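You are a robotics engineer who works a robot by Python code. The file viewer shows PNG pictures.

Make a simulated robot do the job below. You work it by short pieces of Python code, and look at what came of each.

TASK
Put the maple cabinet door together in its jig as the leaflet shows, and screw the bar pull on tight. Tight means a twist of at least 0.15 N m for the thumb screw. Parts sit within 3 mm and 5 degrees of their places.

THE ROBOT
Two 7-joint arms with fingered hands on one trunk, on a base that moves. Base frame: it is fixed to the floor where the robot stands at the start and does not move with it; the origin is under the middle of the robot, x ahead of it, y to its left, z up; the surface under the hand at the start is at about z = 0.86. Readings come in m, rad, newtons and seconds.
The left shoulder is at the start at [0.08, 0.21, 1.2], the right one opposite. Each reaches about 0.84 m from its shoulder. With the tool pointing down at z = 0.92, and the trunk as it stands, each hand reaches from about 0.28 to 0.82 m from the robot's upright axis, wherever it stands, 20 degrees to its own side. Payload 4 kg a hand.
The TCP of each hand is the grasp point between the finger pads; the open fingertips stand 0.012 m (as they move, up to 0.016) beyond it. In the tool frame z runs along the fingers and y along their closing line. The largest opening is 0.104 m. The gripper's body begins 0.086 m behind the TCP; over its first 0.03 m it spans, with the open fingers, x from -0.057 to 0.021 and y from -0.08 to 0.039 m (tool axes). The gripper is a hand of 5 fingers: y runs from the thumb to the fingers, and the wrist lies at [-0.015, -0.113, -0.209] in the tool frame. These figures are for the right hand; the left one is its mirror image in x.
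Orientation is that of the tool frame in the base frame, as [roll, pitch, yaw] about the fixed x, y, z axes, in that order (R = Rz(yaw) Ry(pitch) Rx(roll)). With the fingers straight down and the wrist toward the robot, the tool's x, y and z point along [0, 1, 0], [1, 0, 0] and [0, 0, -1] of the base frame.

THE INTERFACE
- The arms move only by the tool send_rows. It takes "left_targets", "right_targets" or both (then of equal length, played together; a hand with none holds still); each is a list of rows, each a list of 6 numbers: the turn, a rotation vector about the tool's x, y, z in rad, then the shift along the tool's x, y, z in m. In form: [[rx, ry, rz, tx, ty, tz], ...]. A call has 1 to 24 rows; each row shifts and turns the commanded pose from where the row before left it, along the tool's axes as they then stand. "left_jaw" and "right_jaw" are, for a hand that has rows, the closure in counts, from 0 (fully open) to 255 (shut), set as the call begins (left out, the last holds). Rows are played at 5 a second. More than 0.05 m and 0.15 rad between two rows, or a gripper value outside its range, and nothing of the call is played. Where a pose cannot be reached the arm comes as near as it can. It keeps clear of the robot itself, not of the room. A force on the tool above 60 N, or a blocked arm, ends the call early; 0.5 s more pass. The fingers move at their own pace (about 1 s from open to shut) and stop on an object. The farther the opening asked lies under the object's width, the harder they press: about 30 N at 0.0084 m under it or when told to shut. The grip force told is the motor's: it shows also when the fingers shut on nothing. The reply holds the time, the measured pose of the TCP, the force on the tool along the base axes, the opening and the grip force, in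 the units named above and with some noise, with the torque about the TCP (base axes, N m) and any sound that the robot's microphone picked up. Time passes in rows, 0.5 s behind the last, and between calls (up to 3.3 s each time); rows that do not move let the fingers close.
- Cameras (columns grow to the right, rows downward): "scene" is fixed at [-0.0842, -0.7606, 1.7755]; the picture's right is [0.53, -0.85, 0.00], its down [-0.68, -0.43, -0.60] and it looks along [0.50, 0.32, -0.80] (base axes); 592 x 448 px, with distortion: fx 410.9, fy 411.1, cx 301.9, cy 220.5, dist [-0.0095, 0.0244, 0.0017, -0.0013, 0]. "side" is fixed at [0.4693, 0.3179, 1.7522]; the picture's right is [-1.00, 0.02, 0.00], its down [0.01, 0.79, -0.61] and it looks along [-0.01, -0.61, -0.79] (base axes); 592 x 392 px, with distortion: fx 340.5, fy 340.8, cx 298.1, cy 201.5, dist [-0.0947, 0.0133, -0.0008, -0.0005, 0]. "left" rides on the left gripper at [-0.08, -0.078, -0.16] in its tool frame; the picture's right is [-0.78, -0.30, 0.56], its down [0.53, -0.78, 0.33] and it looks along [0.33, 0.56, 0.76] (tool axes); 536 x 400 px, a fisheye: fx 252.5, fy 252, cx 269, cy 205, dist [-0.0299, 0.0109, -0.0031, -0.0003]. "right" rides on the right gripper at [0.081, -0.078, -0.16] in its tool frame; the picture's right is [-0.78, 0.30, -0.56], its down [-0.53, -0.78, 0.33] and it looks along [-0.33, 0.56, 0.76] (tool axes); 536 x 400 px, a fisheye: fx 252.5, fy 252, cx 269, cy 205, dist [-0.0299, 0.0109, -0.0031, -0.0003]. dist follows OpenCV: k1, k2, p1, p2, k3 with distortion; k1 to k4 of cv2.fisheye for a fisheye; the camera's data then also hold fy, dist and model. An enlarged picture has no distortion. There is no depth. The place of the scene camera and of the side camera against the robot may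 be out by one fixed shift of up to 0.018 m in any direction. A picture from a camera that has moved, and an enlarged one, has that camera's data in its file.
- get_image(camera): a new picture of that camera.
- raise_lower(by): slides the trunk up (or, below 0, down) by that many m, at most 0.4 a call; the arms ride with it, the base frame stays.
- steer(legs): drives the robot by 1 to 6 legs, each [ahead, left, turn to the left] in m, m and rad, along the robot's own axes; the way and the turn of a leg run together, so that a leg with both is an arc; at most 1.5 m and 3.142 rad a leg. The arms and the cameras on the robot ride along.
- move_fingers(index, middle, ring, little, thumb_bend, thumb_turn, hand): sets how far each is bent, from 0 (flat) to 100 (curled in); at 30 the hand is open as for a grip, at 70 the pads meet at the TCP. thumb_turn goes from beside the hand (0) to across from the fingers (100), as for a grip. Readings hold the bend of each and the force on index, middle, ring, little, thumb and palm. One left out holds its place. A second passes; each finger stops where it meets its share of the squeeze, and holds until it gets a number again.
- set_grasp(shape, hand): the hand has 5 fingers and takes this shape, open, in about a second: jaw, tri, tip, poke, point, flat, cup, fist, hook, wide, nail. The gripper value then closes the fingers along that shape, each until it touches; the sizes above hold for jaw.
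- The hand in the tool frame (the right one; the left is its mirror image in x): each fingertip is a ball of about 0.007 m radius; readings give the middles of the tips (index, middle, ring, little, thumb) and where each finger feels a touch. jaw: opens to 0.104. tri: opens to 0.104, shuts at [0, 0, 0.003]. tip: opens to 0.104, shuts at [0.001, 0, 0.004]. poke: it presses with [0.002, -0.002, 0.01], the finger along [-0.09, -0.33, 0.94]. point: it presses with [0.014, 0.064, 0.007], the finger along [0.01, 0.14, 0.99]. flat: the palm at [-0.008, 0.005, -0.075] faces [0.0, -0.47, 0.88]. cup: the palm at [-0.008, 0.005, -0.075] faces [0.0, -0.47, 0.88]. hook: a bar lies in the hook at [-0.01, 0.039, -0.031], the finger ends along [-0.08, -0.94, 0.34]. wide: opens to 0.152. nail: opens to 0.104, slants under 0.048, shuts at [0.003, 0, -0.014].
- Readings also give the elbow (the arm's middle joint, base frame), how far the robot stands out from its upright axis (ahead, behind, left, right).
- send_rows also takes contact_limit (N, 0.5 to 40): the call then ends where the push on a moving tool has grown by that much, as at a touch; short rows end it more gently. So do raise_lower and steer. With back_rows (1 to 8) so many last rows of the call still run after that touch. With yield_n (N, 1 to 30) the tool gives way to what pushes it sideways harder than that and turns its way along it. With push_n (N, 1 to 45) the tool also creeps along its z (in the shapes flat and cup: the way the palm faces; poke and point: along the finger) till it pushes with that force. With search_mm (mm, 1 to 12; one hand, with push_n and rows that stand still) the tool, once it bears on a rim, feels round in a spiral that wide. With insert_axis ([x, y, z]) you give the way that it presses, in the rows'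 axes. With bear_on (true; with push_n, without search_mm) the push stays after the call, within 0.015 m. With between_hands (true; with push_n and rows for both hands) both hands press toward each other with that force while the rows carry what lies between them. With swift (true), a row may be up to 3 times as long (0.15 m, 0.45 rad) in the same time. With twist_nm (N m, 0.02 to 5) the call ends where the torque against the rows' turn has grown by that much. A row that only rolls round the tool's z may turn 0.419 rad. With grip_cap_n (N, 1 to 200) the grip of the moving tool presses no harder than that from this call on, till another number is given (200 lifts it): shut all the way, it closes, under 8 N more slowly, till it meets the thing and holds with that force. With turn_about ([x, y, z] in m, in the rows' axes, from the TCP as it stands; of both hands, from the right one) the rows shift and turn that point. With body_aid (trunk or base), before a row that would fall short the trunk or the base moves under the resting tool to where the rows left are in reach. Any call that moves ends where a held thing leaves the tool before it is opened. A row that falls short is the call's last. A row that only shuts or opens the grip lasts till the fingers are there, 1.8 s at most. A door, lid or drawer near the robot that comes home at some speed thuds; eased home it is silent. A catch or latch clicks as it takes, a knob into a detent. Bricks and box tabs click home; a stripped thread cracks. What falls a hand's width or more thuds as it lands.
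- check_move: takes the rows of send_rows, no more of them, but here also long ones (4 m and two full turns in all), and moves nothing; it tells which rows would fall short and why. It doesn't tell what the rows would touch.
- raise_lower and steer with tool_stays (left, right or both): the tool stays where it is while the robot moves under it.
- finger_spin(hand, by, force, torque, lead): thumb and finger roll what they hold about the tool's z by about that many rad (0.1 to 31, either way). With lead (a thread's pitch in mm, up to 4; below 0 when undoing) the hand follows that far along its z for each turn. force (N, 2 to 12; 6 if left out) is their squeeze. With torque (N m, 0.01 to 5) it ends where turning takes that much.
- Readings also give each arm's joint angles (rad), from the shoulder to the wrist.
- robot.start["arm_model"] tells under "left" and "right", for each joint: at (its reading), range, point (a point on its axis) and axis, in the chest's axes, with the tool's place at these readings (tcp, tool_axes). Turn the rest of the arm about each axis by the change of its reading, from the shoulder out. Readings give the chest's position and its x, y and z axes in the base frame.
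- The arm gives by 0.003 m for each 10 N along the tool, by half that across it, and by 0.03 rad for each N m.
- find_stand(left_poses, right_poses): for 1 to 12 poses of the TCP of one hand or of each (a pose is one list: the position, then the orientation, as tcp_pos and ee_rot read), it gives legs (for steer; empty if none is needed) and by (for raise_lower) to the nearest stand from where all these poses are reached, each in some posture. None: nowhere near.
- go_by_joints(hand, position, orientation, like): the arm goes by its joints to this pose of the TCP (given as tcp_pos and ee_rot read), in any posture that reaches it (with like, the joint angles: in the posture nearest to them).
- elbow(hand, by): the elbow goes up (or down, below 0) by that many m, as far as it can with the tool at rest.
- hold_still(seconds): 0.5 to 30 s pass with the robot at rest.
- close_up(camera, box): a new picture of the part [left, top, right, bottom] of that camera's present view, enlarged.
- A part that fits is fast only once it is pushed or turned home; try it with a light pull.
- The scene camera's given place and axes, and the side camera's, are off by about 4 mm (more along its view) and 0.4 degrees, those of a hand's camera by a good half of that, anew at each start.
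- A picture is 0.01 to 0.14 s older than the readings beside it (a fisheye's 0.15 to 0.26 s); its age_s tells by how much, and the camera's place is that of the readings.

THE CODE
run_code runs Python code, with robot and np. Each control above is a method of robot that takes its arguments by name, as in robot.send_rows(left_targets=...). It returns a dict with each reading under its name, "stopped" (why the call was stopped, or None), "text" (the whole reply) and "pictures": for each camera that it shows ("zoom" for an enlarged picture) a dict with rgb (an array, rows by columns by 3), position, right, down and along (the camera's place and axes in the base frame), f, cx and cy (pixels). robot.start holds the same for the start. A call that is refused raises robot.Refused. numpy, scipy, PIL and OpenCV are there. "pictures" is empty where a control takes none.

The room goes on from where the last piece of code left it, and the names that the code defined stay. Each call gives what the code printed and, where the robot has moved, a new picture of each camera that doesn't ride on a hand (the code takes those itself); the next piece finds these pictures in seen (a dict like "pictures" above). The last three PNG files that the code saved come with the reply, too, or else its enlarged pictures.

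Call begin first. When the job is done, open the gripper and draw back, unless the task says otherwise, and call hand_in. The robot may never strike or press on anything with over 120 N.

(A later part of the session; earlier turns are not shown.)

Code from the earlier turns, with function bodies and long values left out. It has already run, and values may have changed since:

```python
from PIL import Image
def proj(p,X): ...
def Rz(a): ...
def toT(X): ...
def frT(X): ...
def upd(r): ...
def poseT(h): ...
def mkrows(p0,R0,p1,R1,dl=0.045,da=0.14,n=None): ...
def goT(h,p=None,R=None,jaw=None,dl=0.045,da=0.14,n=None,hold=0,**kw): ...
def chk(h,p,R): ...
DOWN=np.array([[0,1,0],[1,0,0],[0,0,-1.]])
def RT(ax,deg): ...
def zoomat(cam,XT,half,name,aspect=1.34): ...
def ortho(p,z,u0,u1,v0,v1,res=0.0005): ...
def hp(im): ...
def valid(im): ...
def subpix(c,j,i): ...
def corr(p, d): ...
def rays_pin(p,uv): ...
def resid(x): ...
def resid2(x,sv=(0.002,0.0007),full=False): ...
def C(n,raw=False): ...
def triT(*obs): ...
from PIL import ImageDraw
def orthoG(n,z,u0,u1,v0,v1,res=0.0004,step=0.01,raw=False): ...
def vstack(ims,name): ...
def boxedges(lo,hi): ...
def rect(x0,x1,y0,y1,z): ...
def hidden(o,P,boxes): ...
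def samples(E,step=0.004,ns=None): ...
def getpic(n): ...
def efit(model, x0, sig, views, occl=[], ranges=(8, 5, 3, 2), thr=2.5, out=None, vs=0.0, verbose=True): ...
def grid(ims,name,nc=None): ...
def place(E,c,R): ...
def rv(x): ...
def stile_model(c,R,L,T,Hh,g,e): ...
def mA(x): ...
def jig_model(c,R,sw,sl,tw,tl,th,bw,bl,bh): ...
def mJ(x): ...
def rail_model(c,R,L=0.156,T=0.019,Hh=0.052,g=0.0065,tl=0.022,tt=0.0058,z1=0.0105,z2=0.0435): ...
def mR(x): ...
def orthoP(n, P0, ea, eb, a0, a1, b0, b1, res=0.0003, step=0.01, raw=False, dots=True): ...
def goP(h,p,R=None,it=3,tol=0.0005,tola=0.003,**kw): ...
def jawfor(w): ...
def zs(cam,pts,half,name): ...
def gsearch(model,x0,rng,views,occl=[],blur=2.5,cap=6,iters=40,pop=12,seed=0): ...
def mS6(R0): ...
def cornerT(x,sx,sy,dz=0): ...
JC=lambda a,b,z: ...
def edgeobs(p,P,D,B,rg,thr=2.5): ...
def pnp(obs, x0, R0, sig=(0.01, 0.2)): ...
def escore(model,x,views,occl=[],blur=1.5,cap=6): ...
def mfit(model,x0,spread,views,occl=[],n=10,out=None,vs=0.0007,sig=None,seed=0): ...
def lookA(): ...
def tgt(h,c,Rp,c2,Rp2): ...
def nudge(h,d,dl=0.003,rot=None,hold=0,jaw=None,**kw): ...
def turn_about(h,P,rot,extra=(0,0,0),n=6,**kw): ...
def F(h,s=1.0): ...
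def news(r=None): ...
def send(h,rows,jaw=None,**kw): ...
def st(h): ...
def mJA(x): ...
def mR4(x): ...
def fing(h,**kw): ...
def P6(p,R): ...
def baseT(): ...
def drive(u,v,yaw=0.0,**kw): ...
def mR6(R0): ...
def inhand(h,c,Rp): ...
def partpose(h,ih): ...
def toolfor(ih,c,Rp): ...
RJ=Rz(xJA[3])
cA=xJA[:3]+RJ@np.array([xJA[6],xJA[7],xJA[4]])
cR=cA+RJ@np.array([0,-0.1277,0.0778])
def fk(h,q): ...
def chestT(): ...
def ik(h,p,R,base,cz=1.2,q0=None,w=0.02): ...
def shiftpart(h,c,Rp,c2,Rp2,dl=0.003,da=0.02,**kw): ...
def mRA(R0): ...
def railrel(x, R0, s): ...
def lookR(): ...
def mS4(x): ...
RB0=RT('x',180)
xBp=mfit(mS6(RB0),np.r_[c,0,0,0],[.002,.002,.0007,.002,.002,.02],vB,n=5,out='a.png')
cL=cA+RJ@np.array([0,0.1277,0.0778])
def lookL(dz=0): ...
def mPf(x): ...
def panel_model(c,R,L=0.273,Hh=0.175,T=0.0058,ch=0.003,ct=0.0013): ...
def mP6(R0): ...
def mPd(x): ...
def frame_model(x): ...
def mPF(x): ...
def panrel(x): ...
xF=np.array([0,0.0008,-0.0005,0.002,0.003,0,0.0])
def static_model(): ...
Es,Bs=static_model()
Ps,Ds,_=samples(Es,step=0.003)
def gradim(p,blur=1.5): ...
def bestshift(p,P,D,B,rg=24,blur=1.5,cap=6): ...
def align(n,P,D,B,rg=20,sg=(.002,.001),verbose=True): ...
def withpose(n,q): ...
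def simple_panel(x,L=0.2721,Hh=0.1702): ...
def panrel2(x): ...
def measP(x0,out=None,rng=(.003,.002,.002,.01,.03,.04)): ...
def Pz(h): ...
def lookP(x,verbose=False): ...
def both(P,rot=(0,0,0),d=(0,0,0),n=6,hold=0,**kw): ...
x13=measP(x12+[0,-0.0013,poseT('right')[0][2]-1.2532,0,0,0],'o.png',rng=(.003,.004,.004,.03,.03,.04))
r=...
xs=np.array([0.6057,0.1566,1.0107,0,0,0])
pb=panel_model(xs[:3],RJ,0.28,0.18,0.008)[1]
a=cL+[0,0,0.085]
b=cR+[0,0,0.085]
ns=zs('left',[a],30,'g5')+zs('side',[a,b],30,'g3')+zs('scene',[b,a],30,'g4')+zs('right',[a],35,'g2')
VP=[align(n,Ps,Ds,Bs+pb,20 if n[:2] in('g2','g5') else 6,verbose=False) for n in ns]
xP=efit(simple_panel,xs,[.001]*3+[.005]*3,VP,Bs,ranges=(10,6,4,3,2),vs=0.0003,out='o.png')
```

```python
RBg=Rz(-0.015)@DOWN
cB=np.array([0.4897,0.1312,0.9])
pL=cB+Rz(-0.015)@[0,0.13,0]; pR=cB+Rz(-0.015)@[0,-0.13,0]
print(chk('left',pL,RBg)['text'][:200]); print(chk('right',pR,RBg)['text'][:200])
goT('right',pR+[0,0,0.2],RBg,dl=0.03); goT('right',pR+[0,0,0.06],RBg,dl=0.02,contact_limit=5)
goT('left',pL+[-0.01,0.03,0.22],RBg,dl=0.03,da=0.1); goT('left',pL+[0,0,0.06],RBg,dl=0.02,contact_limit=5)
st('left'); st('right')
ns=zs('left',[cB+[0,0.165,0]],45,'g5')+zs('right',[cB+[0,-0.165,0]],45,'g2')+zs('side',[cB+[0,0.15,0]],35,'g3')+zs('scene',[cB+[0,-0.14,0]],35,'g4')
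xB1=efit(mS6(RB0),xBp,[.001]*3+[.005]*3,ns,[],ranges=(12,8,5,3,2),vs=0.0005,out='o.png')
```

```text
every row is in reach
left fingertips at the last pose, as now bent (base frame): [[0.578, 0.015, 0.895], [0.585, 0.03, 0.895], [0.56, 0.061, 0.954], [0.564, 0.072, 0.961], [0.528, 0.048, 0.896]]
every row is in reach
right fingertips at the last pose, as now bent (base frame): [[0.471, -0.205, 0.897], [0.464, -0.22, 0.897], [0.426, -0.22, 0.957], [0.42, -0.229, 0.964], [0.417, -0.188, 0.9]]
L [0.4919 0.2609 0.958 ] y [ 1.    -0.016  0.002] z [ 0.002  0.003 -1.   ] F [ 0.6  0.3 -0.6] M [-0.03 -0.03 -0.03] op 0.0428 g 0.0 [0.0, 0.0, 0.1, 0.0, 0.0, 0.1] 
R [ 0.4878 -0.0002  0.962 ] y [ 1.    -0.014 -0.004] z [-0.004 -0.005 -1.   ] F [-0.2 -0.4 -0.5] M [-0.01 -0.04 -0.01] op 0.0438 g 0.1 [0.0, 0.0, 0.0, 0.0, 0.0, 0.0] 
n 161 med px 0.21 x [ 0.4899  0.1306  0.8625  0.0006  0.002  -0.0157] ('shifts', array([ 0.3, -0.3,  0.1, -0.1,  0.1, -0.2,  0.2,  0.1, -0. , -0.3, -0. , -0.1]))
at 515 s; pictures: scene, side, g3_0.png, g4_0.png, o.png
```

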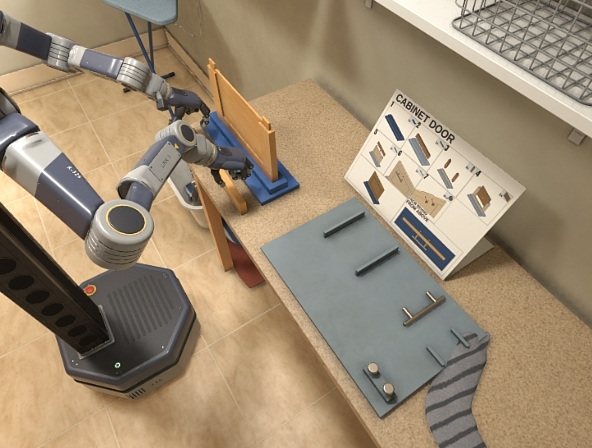

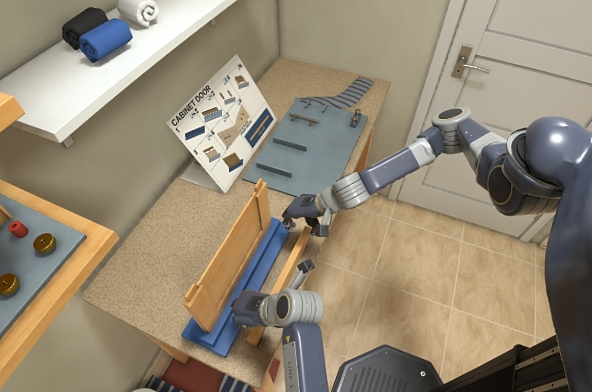

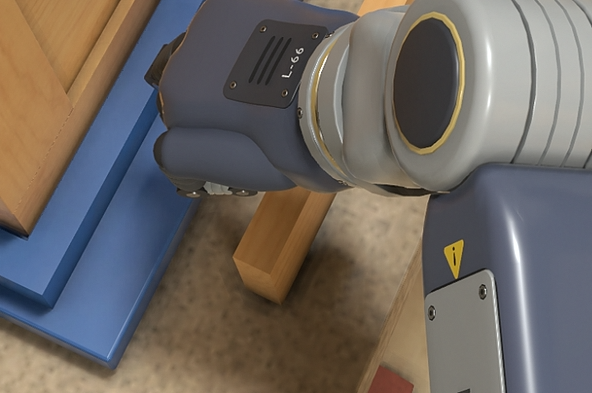

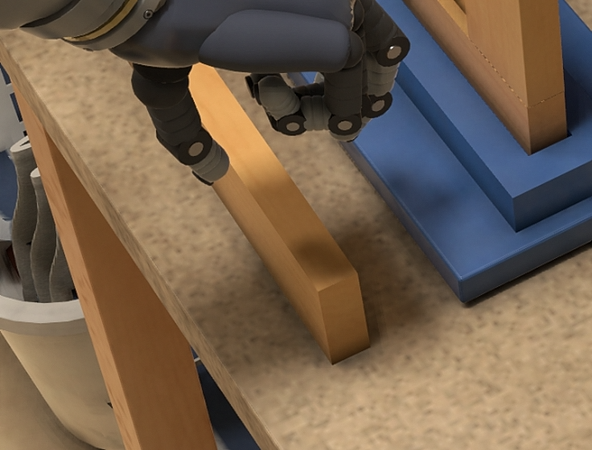

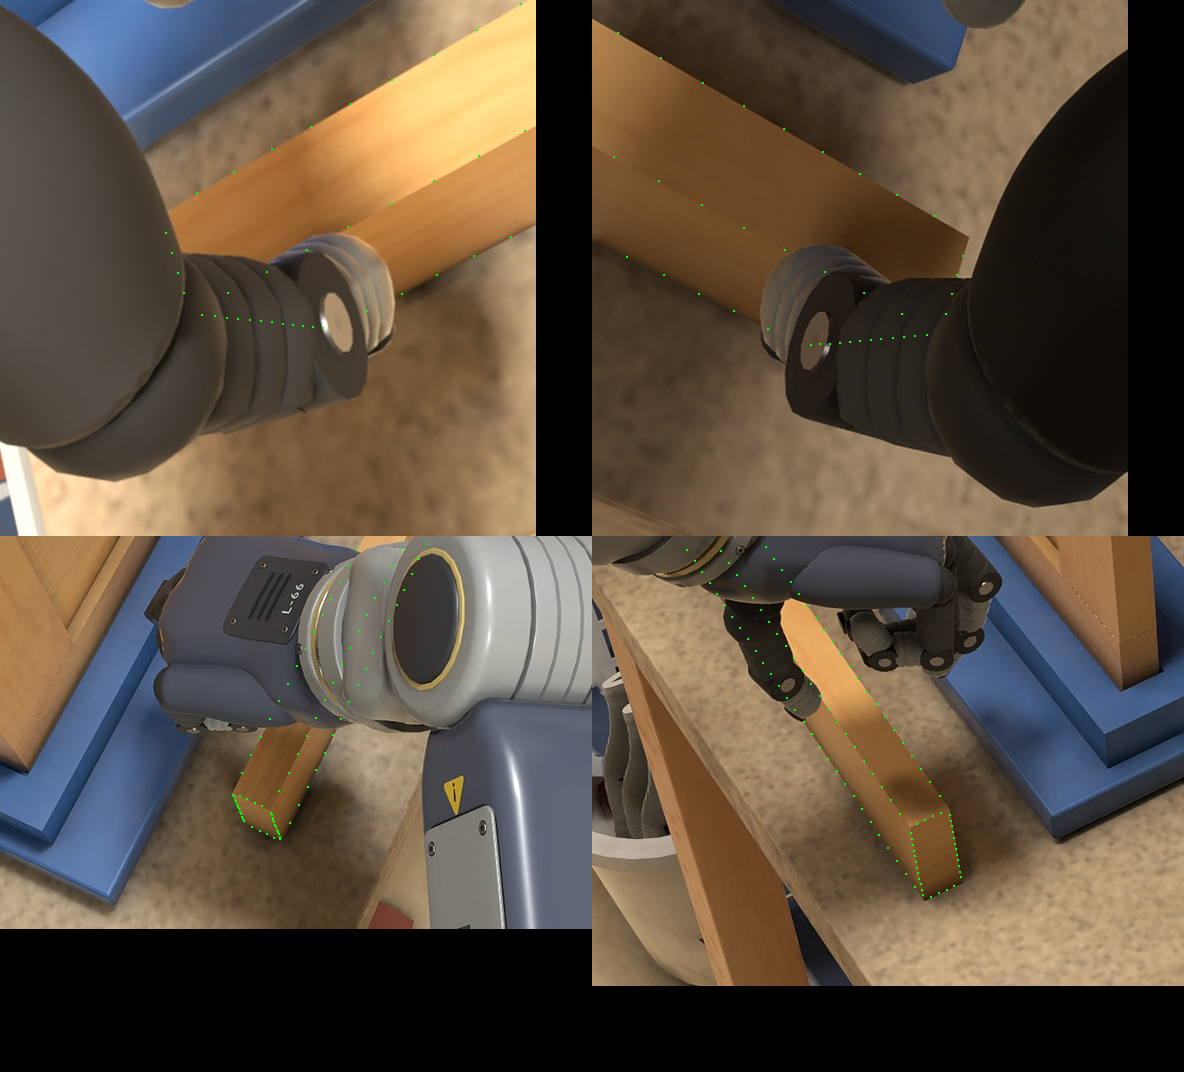

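```python
def both2(pl,pr,Rl=None,Rr=None,n=6,hold=0,jl=None,jr=None,**kw):
    a={}
    for h,p1,R1,j in(('left',pl,Rl,jl),('right',pr,Rr,jr)):
        p,R=poseT(h); a[h+'_targets']=mkrows(p,R,p if p1 is None else np.array(p1,float),R if R1 is None else R1,n=n)+[[0.]*6]*hold
        if j is not None: a[h+'_jaw']=int(j)
    r=upd(robot.send_rows(**a,**kw)); news(r); st('left'); st('right'); return r
cB=np.array([0.4899,0.1306,0.899]); RBg=Rz(-0.0157)@DOWN
pL=cB+Rz(-0.0157)@[-0.0005,0.152,0]; pR=cB+Rz(-0.0157)@[-0.0005,-0.152,0]
both2(pL+[0,0,0.045],pR+[0,0,0.045],RBg,RBg,n=4)
r=both2(pL,pR,RBg,RBg,n=9,contact_limit=4)
if not r['stopped']:
    r=upd(robot.send_rows(left_targets=[[0.]*6]*6,right_targets=[[0.]*6]*6,left_jaw=255,right_jaw=255,grip_cap_n=16)); news(r); st('left'); st('right')
```

```text
L [0.4897 0.283  0.9444] y [ 1.    -0.016 -0.007] z [-0.007 -0.003 -1.   ] F [ 0.1  0.4 -0.9] M [-0.   -0.02  0.05] op 0.0428 g 0.0 [0.0, 0.1, 0.0, 0.0, 0.0, 0.1] 
R [ 0.4872 -0.0196  0.9451] y [ 1.    -0.021 -0.002] z [-0.001  0.005 -1.   ] F [ 0.1  0.2 -0.3] M [-0.   -0.01 -0.03] op 0.0438 g 0.1 [0.0, 0.0, 0.0, 0.0, 0.1, 0.1] 
L [0.4925 0.2823 0.8987] y [ 1.    -0.016  0.004] z [ 0.004 -0.    -1.   ] F [ 0.6  0.1 -0.6] M [-0.02  0.01  0.01] op 0.0428 g 0.1 [0.0, 0.0, 0.0, 0.0, 0.0, 0.0] 
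R [ 0.4872 -0.0212  0.8978] y [ 1.    -0.017 -0.004] z [-0.004  0.002 -1.   ] F [ 0.1  0.4 -0.8] M [-0.   -0.02  0.  ] op 0.0438 g 0.1 [0.1, 0.0, 0.1, 0.0, 0.0, 0.1] 
L [0.4925 0.2823 0.8982] y [ 1.    -0.016  0.004] z [ 0.004 -0.    -1.   ] F [ 0.4 -0.1  0.2] M [ 0.01 -0.02  0.  ] op 0.0132 g 16.2 [7.2, 7.7, 0.0, 0.1, 15.0, 0.0] 
R [ 0.4872 -0.021   0.898 ] y [ 1.    -0.017 -0.004] z [-0.004  0.    -1.   ] F [-0.6  0.3  0.2] M [ 0.   -0.01  0.01] op 0.0139 g 15.7 [7.0, 7.6, 0.0, 0.0, 14.6, 0.0]
at 522 s; pictures: scene, side
```

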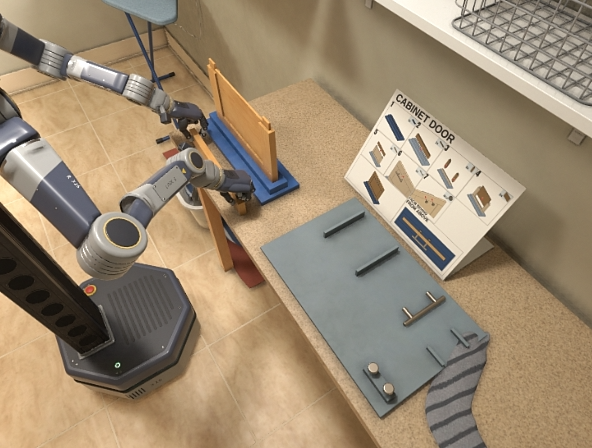

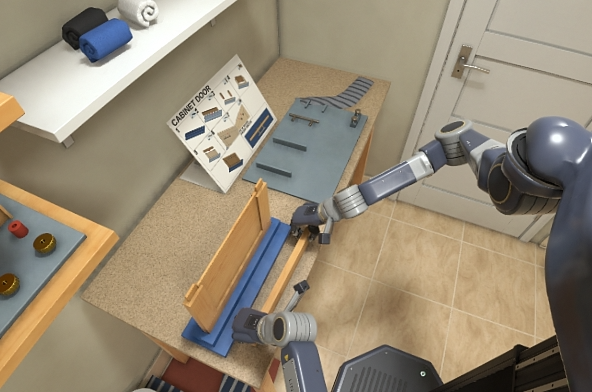

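```python
r=both(cB,d=[0,0,0.03],n=6)
r=both(cB,d=[0,0,0.245],n=16)
mid=(poseT('left')[0]+poseT('right')[0])/2
r=both(mid,rot=[0,0,0.0227],d=[0.6057-0.4899,0.1566-0.1306,0],n=12)
def lookB(x,verbose=False):
    R=rv(x[3:6])@RB0; a=cL+[0,0.012,0.1]; b=cR+[0,-0.012,0.1]
    ns=zs('left',[a],40,'g5')+zs('right',[b],40,'g2')+zs('side',[a+[0,0.0,0.01],b+[0,0,0.01]],30,'g3')+zs('scene',[b,a],30,'g4')
    return ns
ns=lookB(np.zeros(6)); grid(ns,'o.png')
```

```text
L [0.4929 0.2817 0.9299] y [ 1.    -0.016  0.004] z [ 0.004 -0.    -1.   ] F [ 0.1 -1.3 -0.4] M [-0.02  0.   -0.03] op 0.0132 g 16.6 [7.3, 7.7, 0.0, 0.0, 14.9, 0.1] 
R [ 0.4868 -0.0214  0.9283] y [ 1.    -0.016 -0.004] z [-0.004  0.002 -1.   ] F [-0.6  0.7 -0.7] M [ 0.02 -0.    0.05] op 0.0138 g 16.0 [6.9, 7.6, 0.0, 0.1, 14.4, 0.0] 
L [0.4918 0.2815 1.1735] y [ 1.    -0.018  0.004] z [ 0.004 -0.    -1.   ] F [ 0.2 -2.  -1.2] M [-0.03 -0.03 -0.06] op 0.0133 g 15.6 [7.0, 8.0, 0.1, 0.0, 15.0, 0.1] 
R [ 0.4867 -0.0207  1.1734] y [ 1.    -0.017 -0.004] z [-0.004  0.002 -1.   ] F [ 0.5  2.3 -0.9] M [-0.05 -0.04  0.01] op 0.0138 g 15.7 [6.8, 7.6, 0.0, 0.0, 14.3, 0.0] 
L [0.6053 0.3086 1.1748] y [1.    0.003 0.002] z [ 0.002 -0.004 -1.   ] F [-0.5 -1.9 -0.9] M [-0.05  0.02 -0.03] op 0.0133 g 16.1 [6.8, 8.2, 0.0, 0.0, 15.1, 0.0] 
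R [0.6052 0.0047 1.1699] y [ 1.     0.003 -0.001] z [-0.001 -0.003 -1.   ] F [-0.2  3.  -0.9] M [0.   0.01 0.04] op 0.0135 g 16.0 [6.8, 7.5, 0.0, 0.0, 14.4, 0.0]
at 530 s; pictures: scene, side, g4_0.png, g4_1.png, o.png
```

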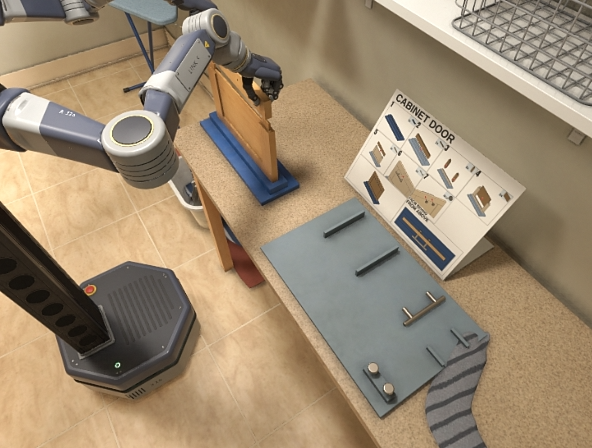

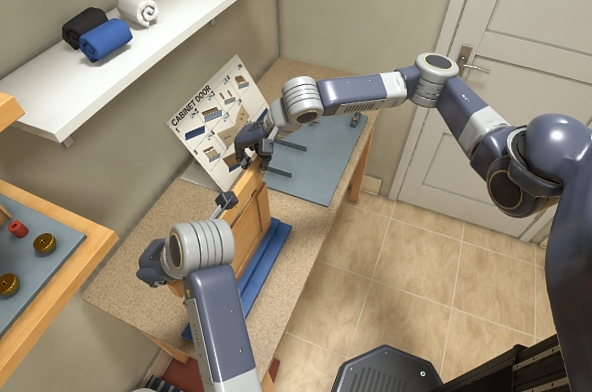

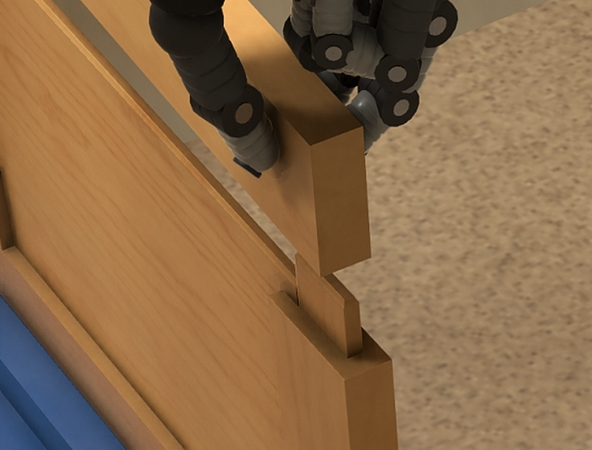

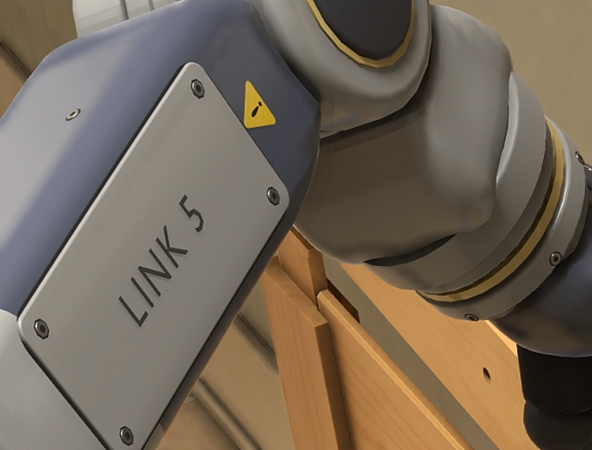

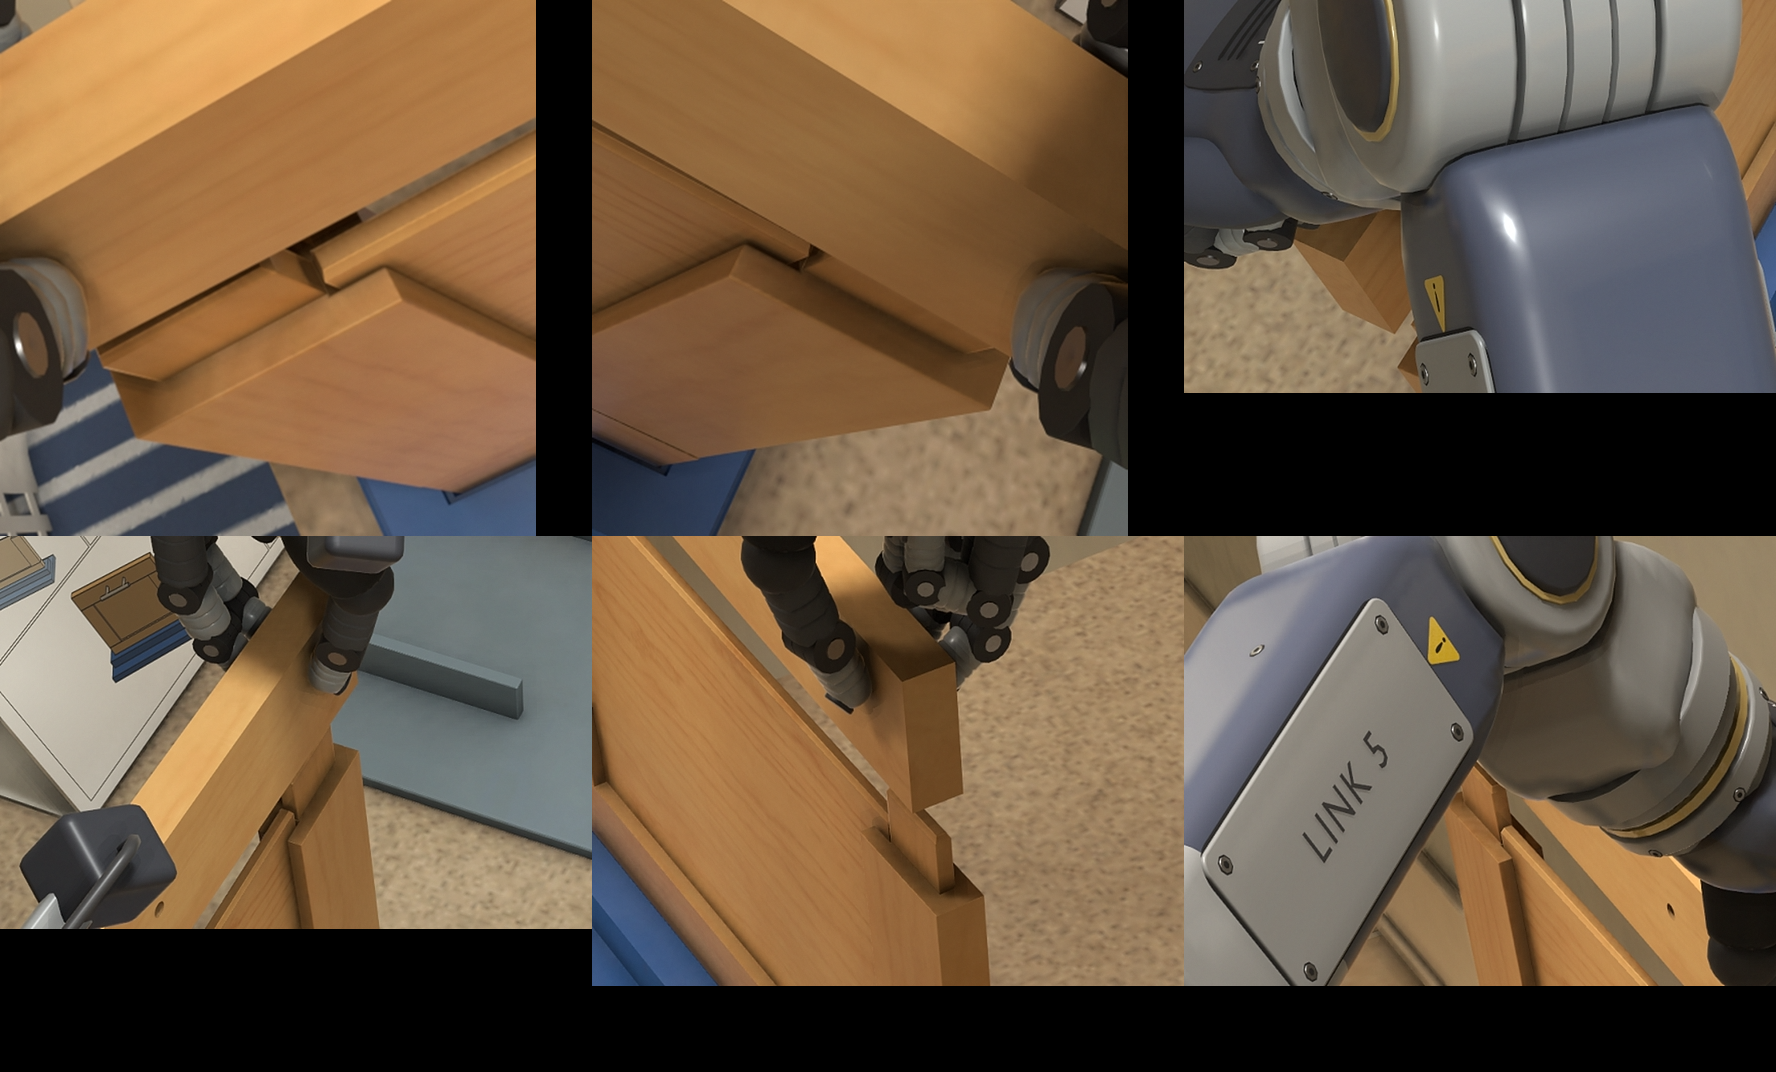

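```python
xPan=np.array([0.6057,0.1565,1.011,0,0.002,0.0])
def static2():
    E,B=static_model(); e,b=panel_model(xPan[:3]+[0,0,0.0005],rv(xPan[3:6])@RJ,0.2721,0.175,0.0057); return E,B+b
E2,Bs2=static2(); Ps2,Ds2,_=samples(E2,step=0.003)
def measB(x0,out='o.png',rng=(.003,.003,.003,.015,.04,.012)):
    ns=lookB(x0); ns=[ns[i] for i in(0,1,3,4)]
    R=rv(x0[3:6])@RB0; bb=[(x0[:3],R,[-0.012,-0.183,-0.055],[0.012,0.183,0.003])]
    VB=[align(n,Ps2,Ds2,Bs2+bb,14 if n[:2] in('g2','g5') else 6,verbose=False) for n in ns]
    x=gsearch(mS6(RB0),x0,rng,VB,Bs2,blur=3,iters=30,pop=10)
    x=efit(mS6(RB0),x,[.001]*3+[.005,.02,.005],VB,Bs2,ranges=(8,5,3,2),vs=0.0003,verbose=False)
    ims=[]; E,B=mS6(RB0)(x); P,_,_=samples(E,step=0.003)
    for p in VB:
        im=Image.fromarray(np.asarray(p['rgb'])).copy(); d=ImageDraw.Draw(im); o=toT(p['position'])
        for u,v in proj(p,frT(P[~hidden(o,P,B+Bs2)])): d.rectangle([u-.5,v-.5,u+.5,v+.5],fill=(0,255,0))
        for u,v in proj(p,frT(Ps2[~hidden(o,Ps2,B+Bs2)])): d.rectangle([u-.5,v-.5,u+.5,v+.5],fill=(0,0,255))
        ims.append(im)
    grid(ims,out); relB(x); return x
def relB(x):
    R=rv(x[3:6])@RJ; o=[]
    for s,c,ln in((-1,cR,xF[3]),(1,cL,xF[4])):
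        k=x[:3]+R@np.array([0,s*0.1536,0]); m=c+xF[:3]+[ln*0.18,s*0.02585,0.0778]; o.append(RJ.T@(k-m))
    print('B-shoulder mm: right',(o[0]*1000).round(1),'left',(o[1]*1000).round(1),'rot',x[3:6].round(4)); return o
print(mS6(RB0)(xB1)[1][:2])
xB2=measB(np.array([0.6057,0.1566,1.136,0.015,0,0.005]))
```

```text
[(array([0.4899, 0.1306, 0.8625]), array([[ 0.9999, -0.0157, -0.002 ],
       [-0.0157, -0.9999,  0.0006],
       [-0.002 , -0.0006, -1.    ]]), [-0.0095, -0.17945, -0.0517], [0.0095, 0.17945, 0])]
search 114.9 [ 0.6035  0.1573  1.1377  0.0153  0.0107 -0.0067]
B-shoulder mm: right [-3.6  0.4 46. ] left [-0.9  0.4 50. ] rot [ 0.0131  0.0059 -0.0105]
at 530 s; pictures: g4_0.png, g4_1.png, o.png
```

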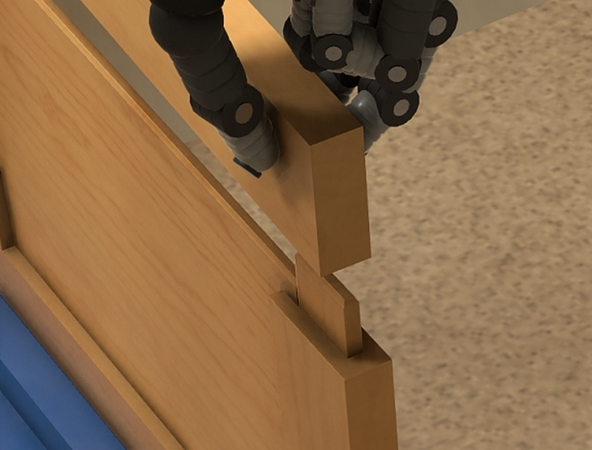

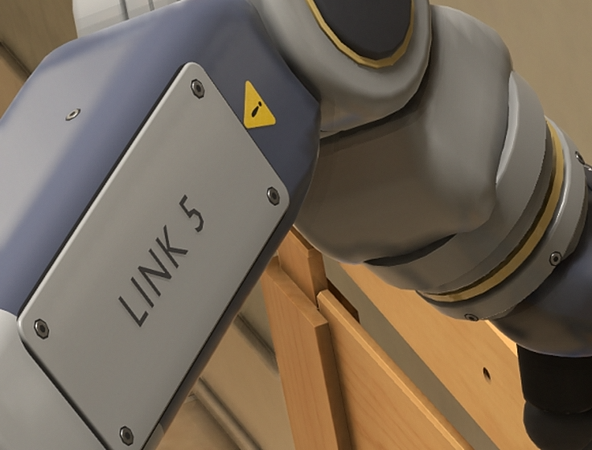

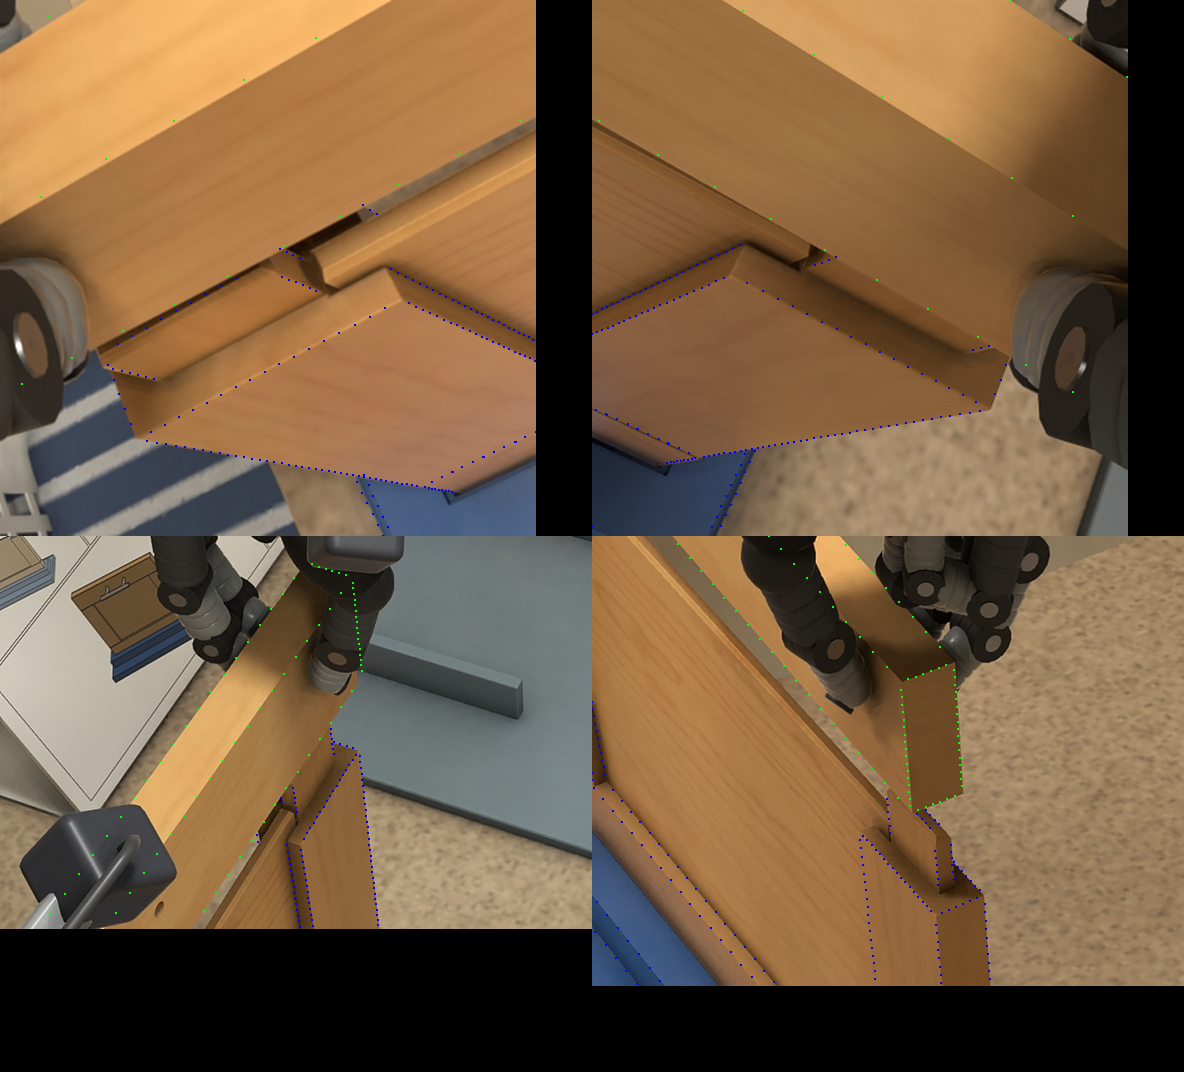

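```python
def rel2(dl_,dr_,n=6,hold=0,**kw):
    return both2(poseT('left')[0]+np.array(dl_,float),poseT('right')[0]+np.array(dr_,float),n=n,hold=hold,**kw)
rel2([0.0009,-0.0008,-0.022],[0.0034,0.0002,-0.018],n=8,contact_limit=3)
xB3=measB(xB2+[0.002,0,-0.02,-0.013,0,0.008])
```

```text
L [0.6073 0.3089 1.1535] y [1.    0.005 0.003] z [ 0.003 -0.003 -1.   ] F [-0.1 -1.7 -1.1] M [-0.03  0.04 -0.01] op 0.0138 g 15.6 [6.9, 8.1, 0.0, 0.0, 14.8, 0.1] 
R [0.6076 0.0053 1.1564] y [1.    0.003 0.001] z [ 0.001 -0.005 -1.   ] F [ 0.5  2.8 -1.1] M [0.01 0.02 0.01] op 0.0134 g 15.5 [6.9, 7.5, 0.0, 0.0, 14.7, 0.0] 
search 125.7 [ 0.6069  0.158   1.1171 -0.0043 -0.0027 -0.0059]
B-shoulder mm: right [ 0.1  1.1 27.8] left [ 1.8  1.2 25.5] rot [-0.0073  0.0065 -0.0073]
at 532 s; pictures: scene, side, g4_0.png, g4_1.png, o.png
```

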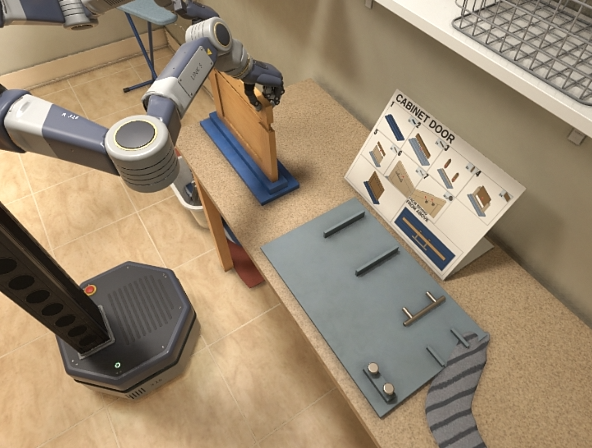

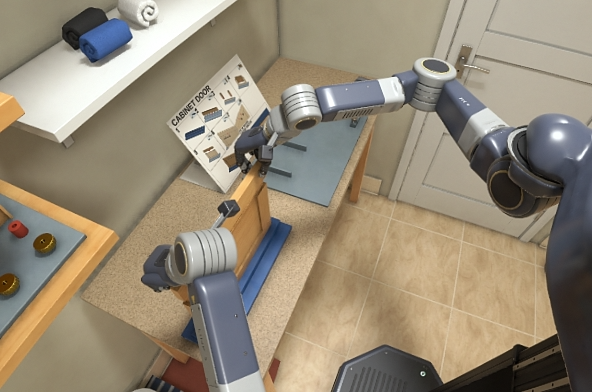

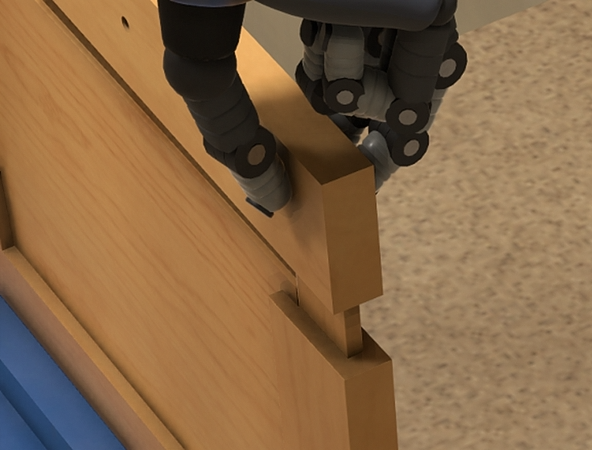

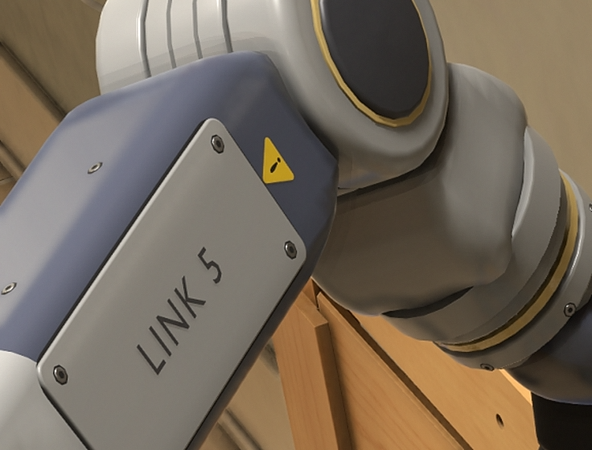

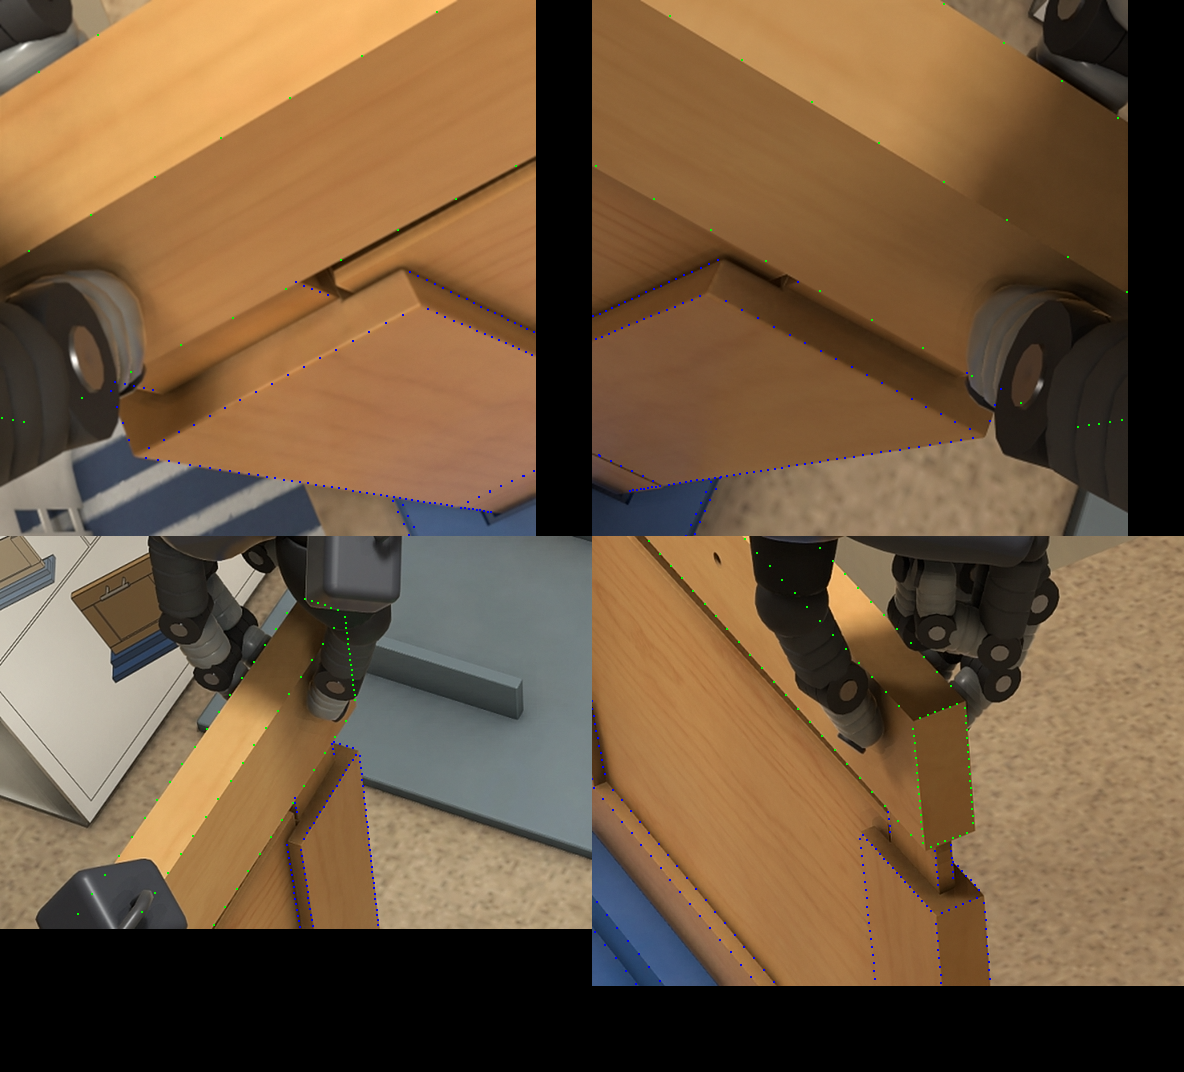

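```python
a={}
for h,d in(('left',[-0.0014,-0.0013,0.0005]),('right',[0,-0.0008,-0.0015])):
    p,R=poseT(h); p1=p+d
    a[h+'_targets']=mkrows(p,R,p1,R,n=1)+[[0.]*6]+mkrows(p1,R,p1+[0,0,-0.012],R,n=8)
r=upd(robot.send_rows(**a,contact_limit=4)); news(r); st('left'); st('right')
xB4=measB(xB3+[-0.0007,-0.001,(poseT('left')[0][2]+poseT('right')[0][2])/2-1.155,0.005,0,0.004])
```

```text
>> stopped in row 5 (left hand): the force on the tool changed by as much as was asked; the commanded pose now lies on the row's line, as far along as the tool got
L [0.6076 0.3068 1.1518] y [1.    0.005 0.003] z [ 0.003 -0.003 -1.   ] F [-0.1 -0.5 -0.6] M [-0.01 -0.02 -0.04] op 0.0143 g 15.9 [6.8, 8.4, 0.1, 0.0, 15.4, 0.0] STOP
R [0.6079 0.0048 1.1514] y [ 1.     0.001 -0.001] z [-0.001 -0.006 -1.   ] F [ 0.   0.1 -0.8] M [-0.04 -0.01 -0.02] op 0.0126 g 16.1 [7.7, 7.9, 0.0, 0.1, 15.6, 0.0] STOP
search 126.0 [0.6064 0.1583 1.1143 0.0103 0.0087 0.0004]
B-shoulder mm: right [ 0.2  0.6 23.2] left [ 1.   0.7 24.9] rot [ 0.0056  0.0138 -0.0041]
at 534 s; pictures: scene, side, g4_0.png, g4_1.png, o.png
```

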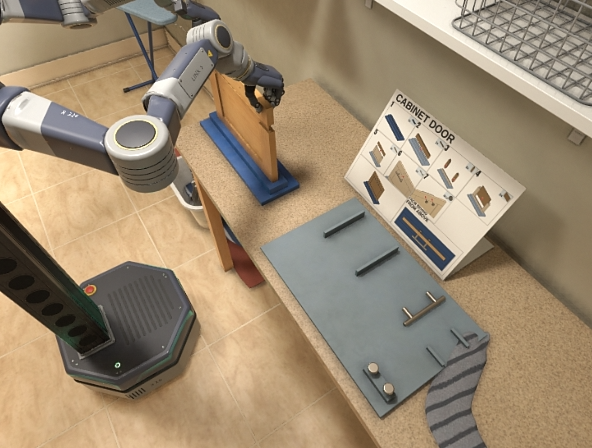

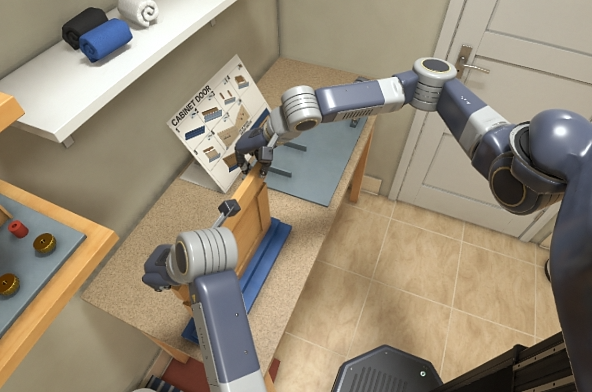

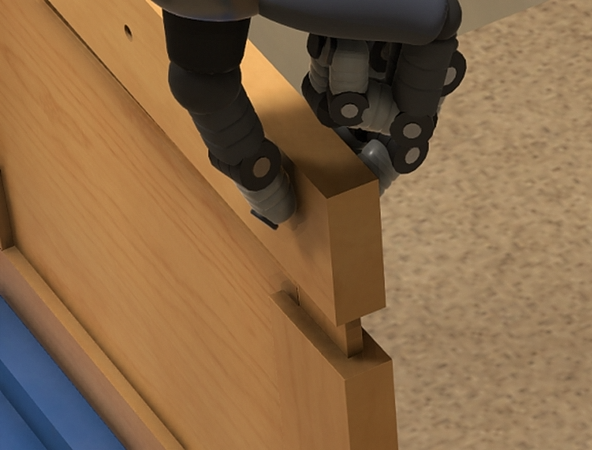

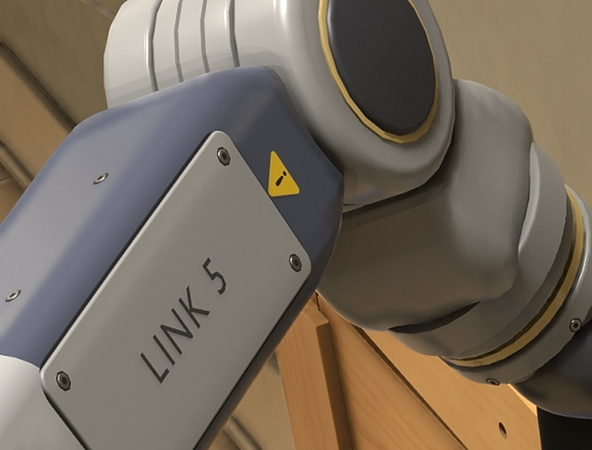

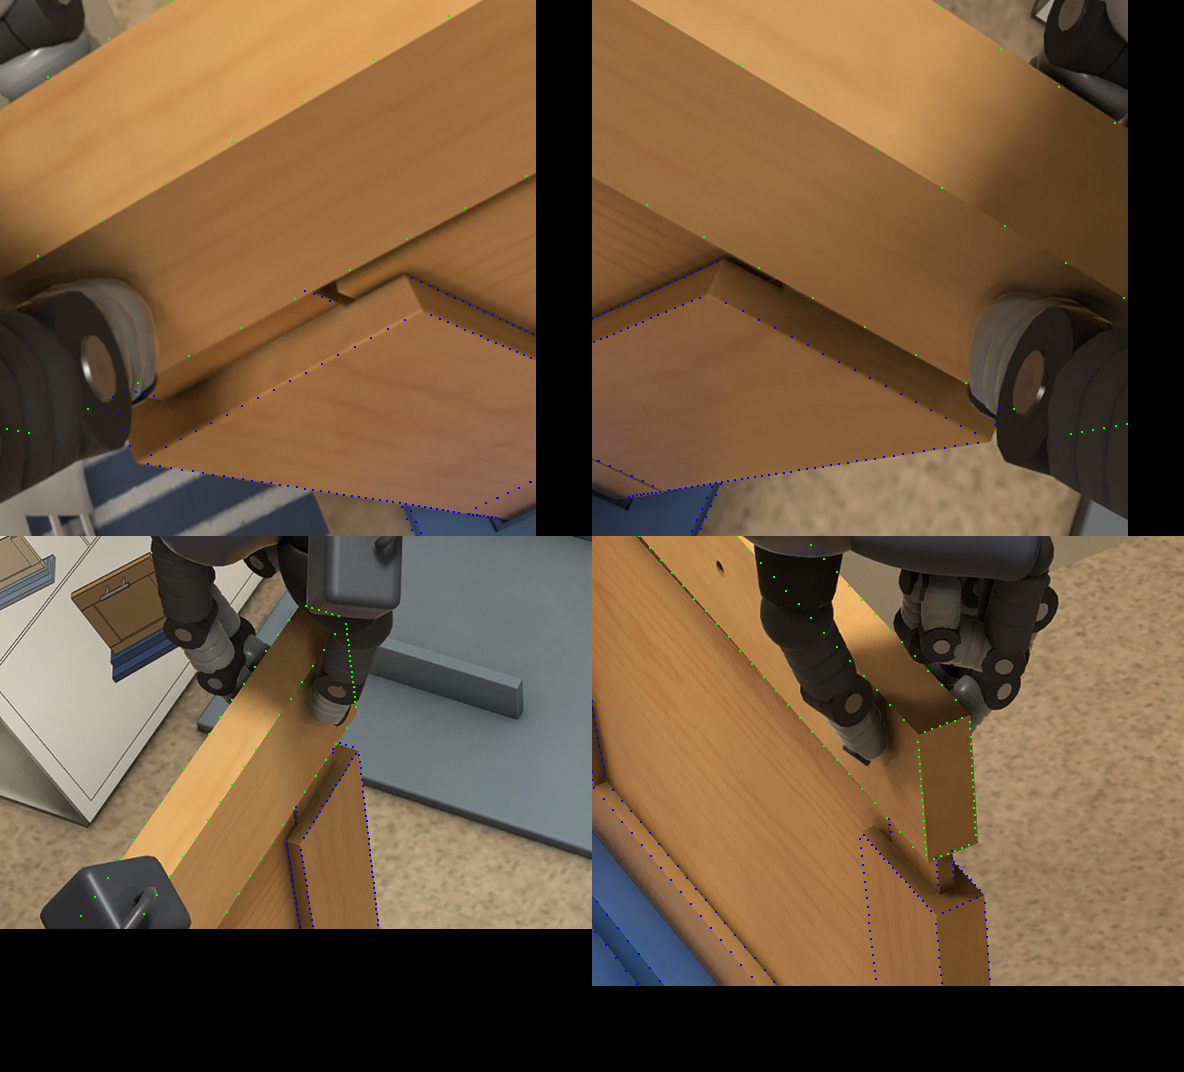

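```python
a={}
for h,d in(('left',[-0.0017,-0.0007,0.001]),('right',[0,-0.0007,0.0])):
    p,R=poseT(h); p1=p+d
    a[h+'_targets']=mkrows(p,R,p1,R,n=1)+[[0.]*6]+mkrows(p1,R,p1+[0,0,-0.012 if h=='left' else -0.01],R,n=8)
r=upd(robot.send_rows(**a,contact_limit=5)); news(r); st('left'); st('right')
xB5=measB(xB4+[-0.0007,-0.0007,(poseT('left')[0][2]+poseT('right')[0][2])/2-1.1516,-0.003,0,0.004])
```

```text
>> stopped in row 6 (left hand): the force on the tool changed by as much as was asked; the commanded pose now lies on the row's line, as far along as the tool got
L [0.6048 0.3064 1.1511] y [1.    0.005 0.003] z [ 0.003 -0.003 -1.   ] F [-0.2  0.5  0.2] M [ 0.01 -0.    0.03] op 0.0144 g 15.9 [7.2, 8.4, 0.0, 0.1, 15.5, 0.0] STOP
R [0.6086 0.0024 1.1496] y [ 1.     0.009 -0.002] z [-0.002 -0.004 -1.   ] F [ 0.3 -0.4 -0.5] M [-0.   -0.02 -0.01] op 0.0125 g 15.9 [7.7, 7.8, 0.0, 0.1, 15.4, 0.0] STOP
search 125.9 [0.6058 0.1538 1.1147 0.0126 0.006  0.0008]
B-shoulder mm: right [ 0.3 -2.3 23.7] left [-0.9 -2.2 25.9] rot [0.0071 0.0134 0.0021]
at 535 s; pictures: scene, side, g4_0.png, g4_1.png, o.png
```

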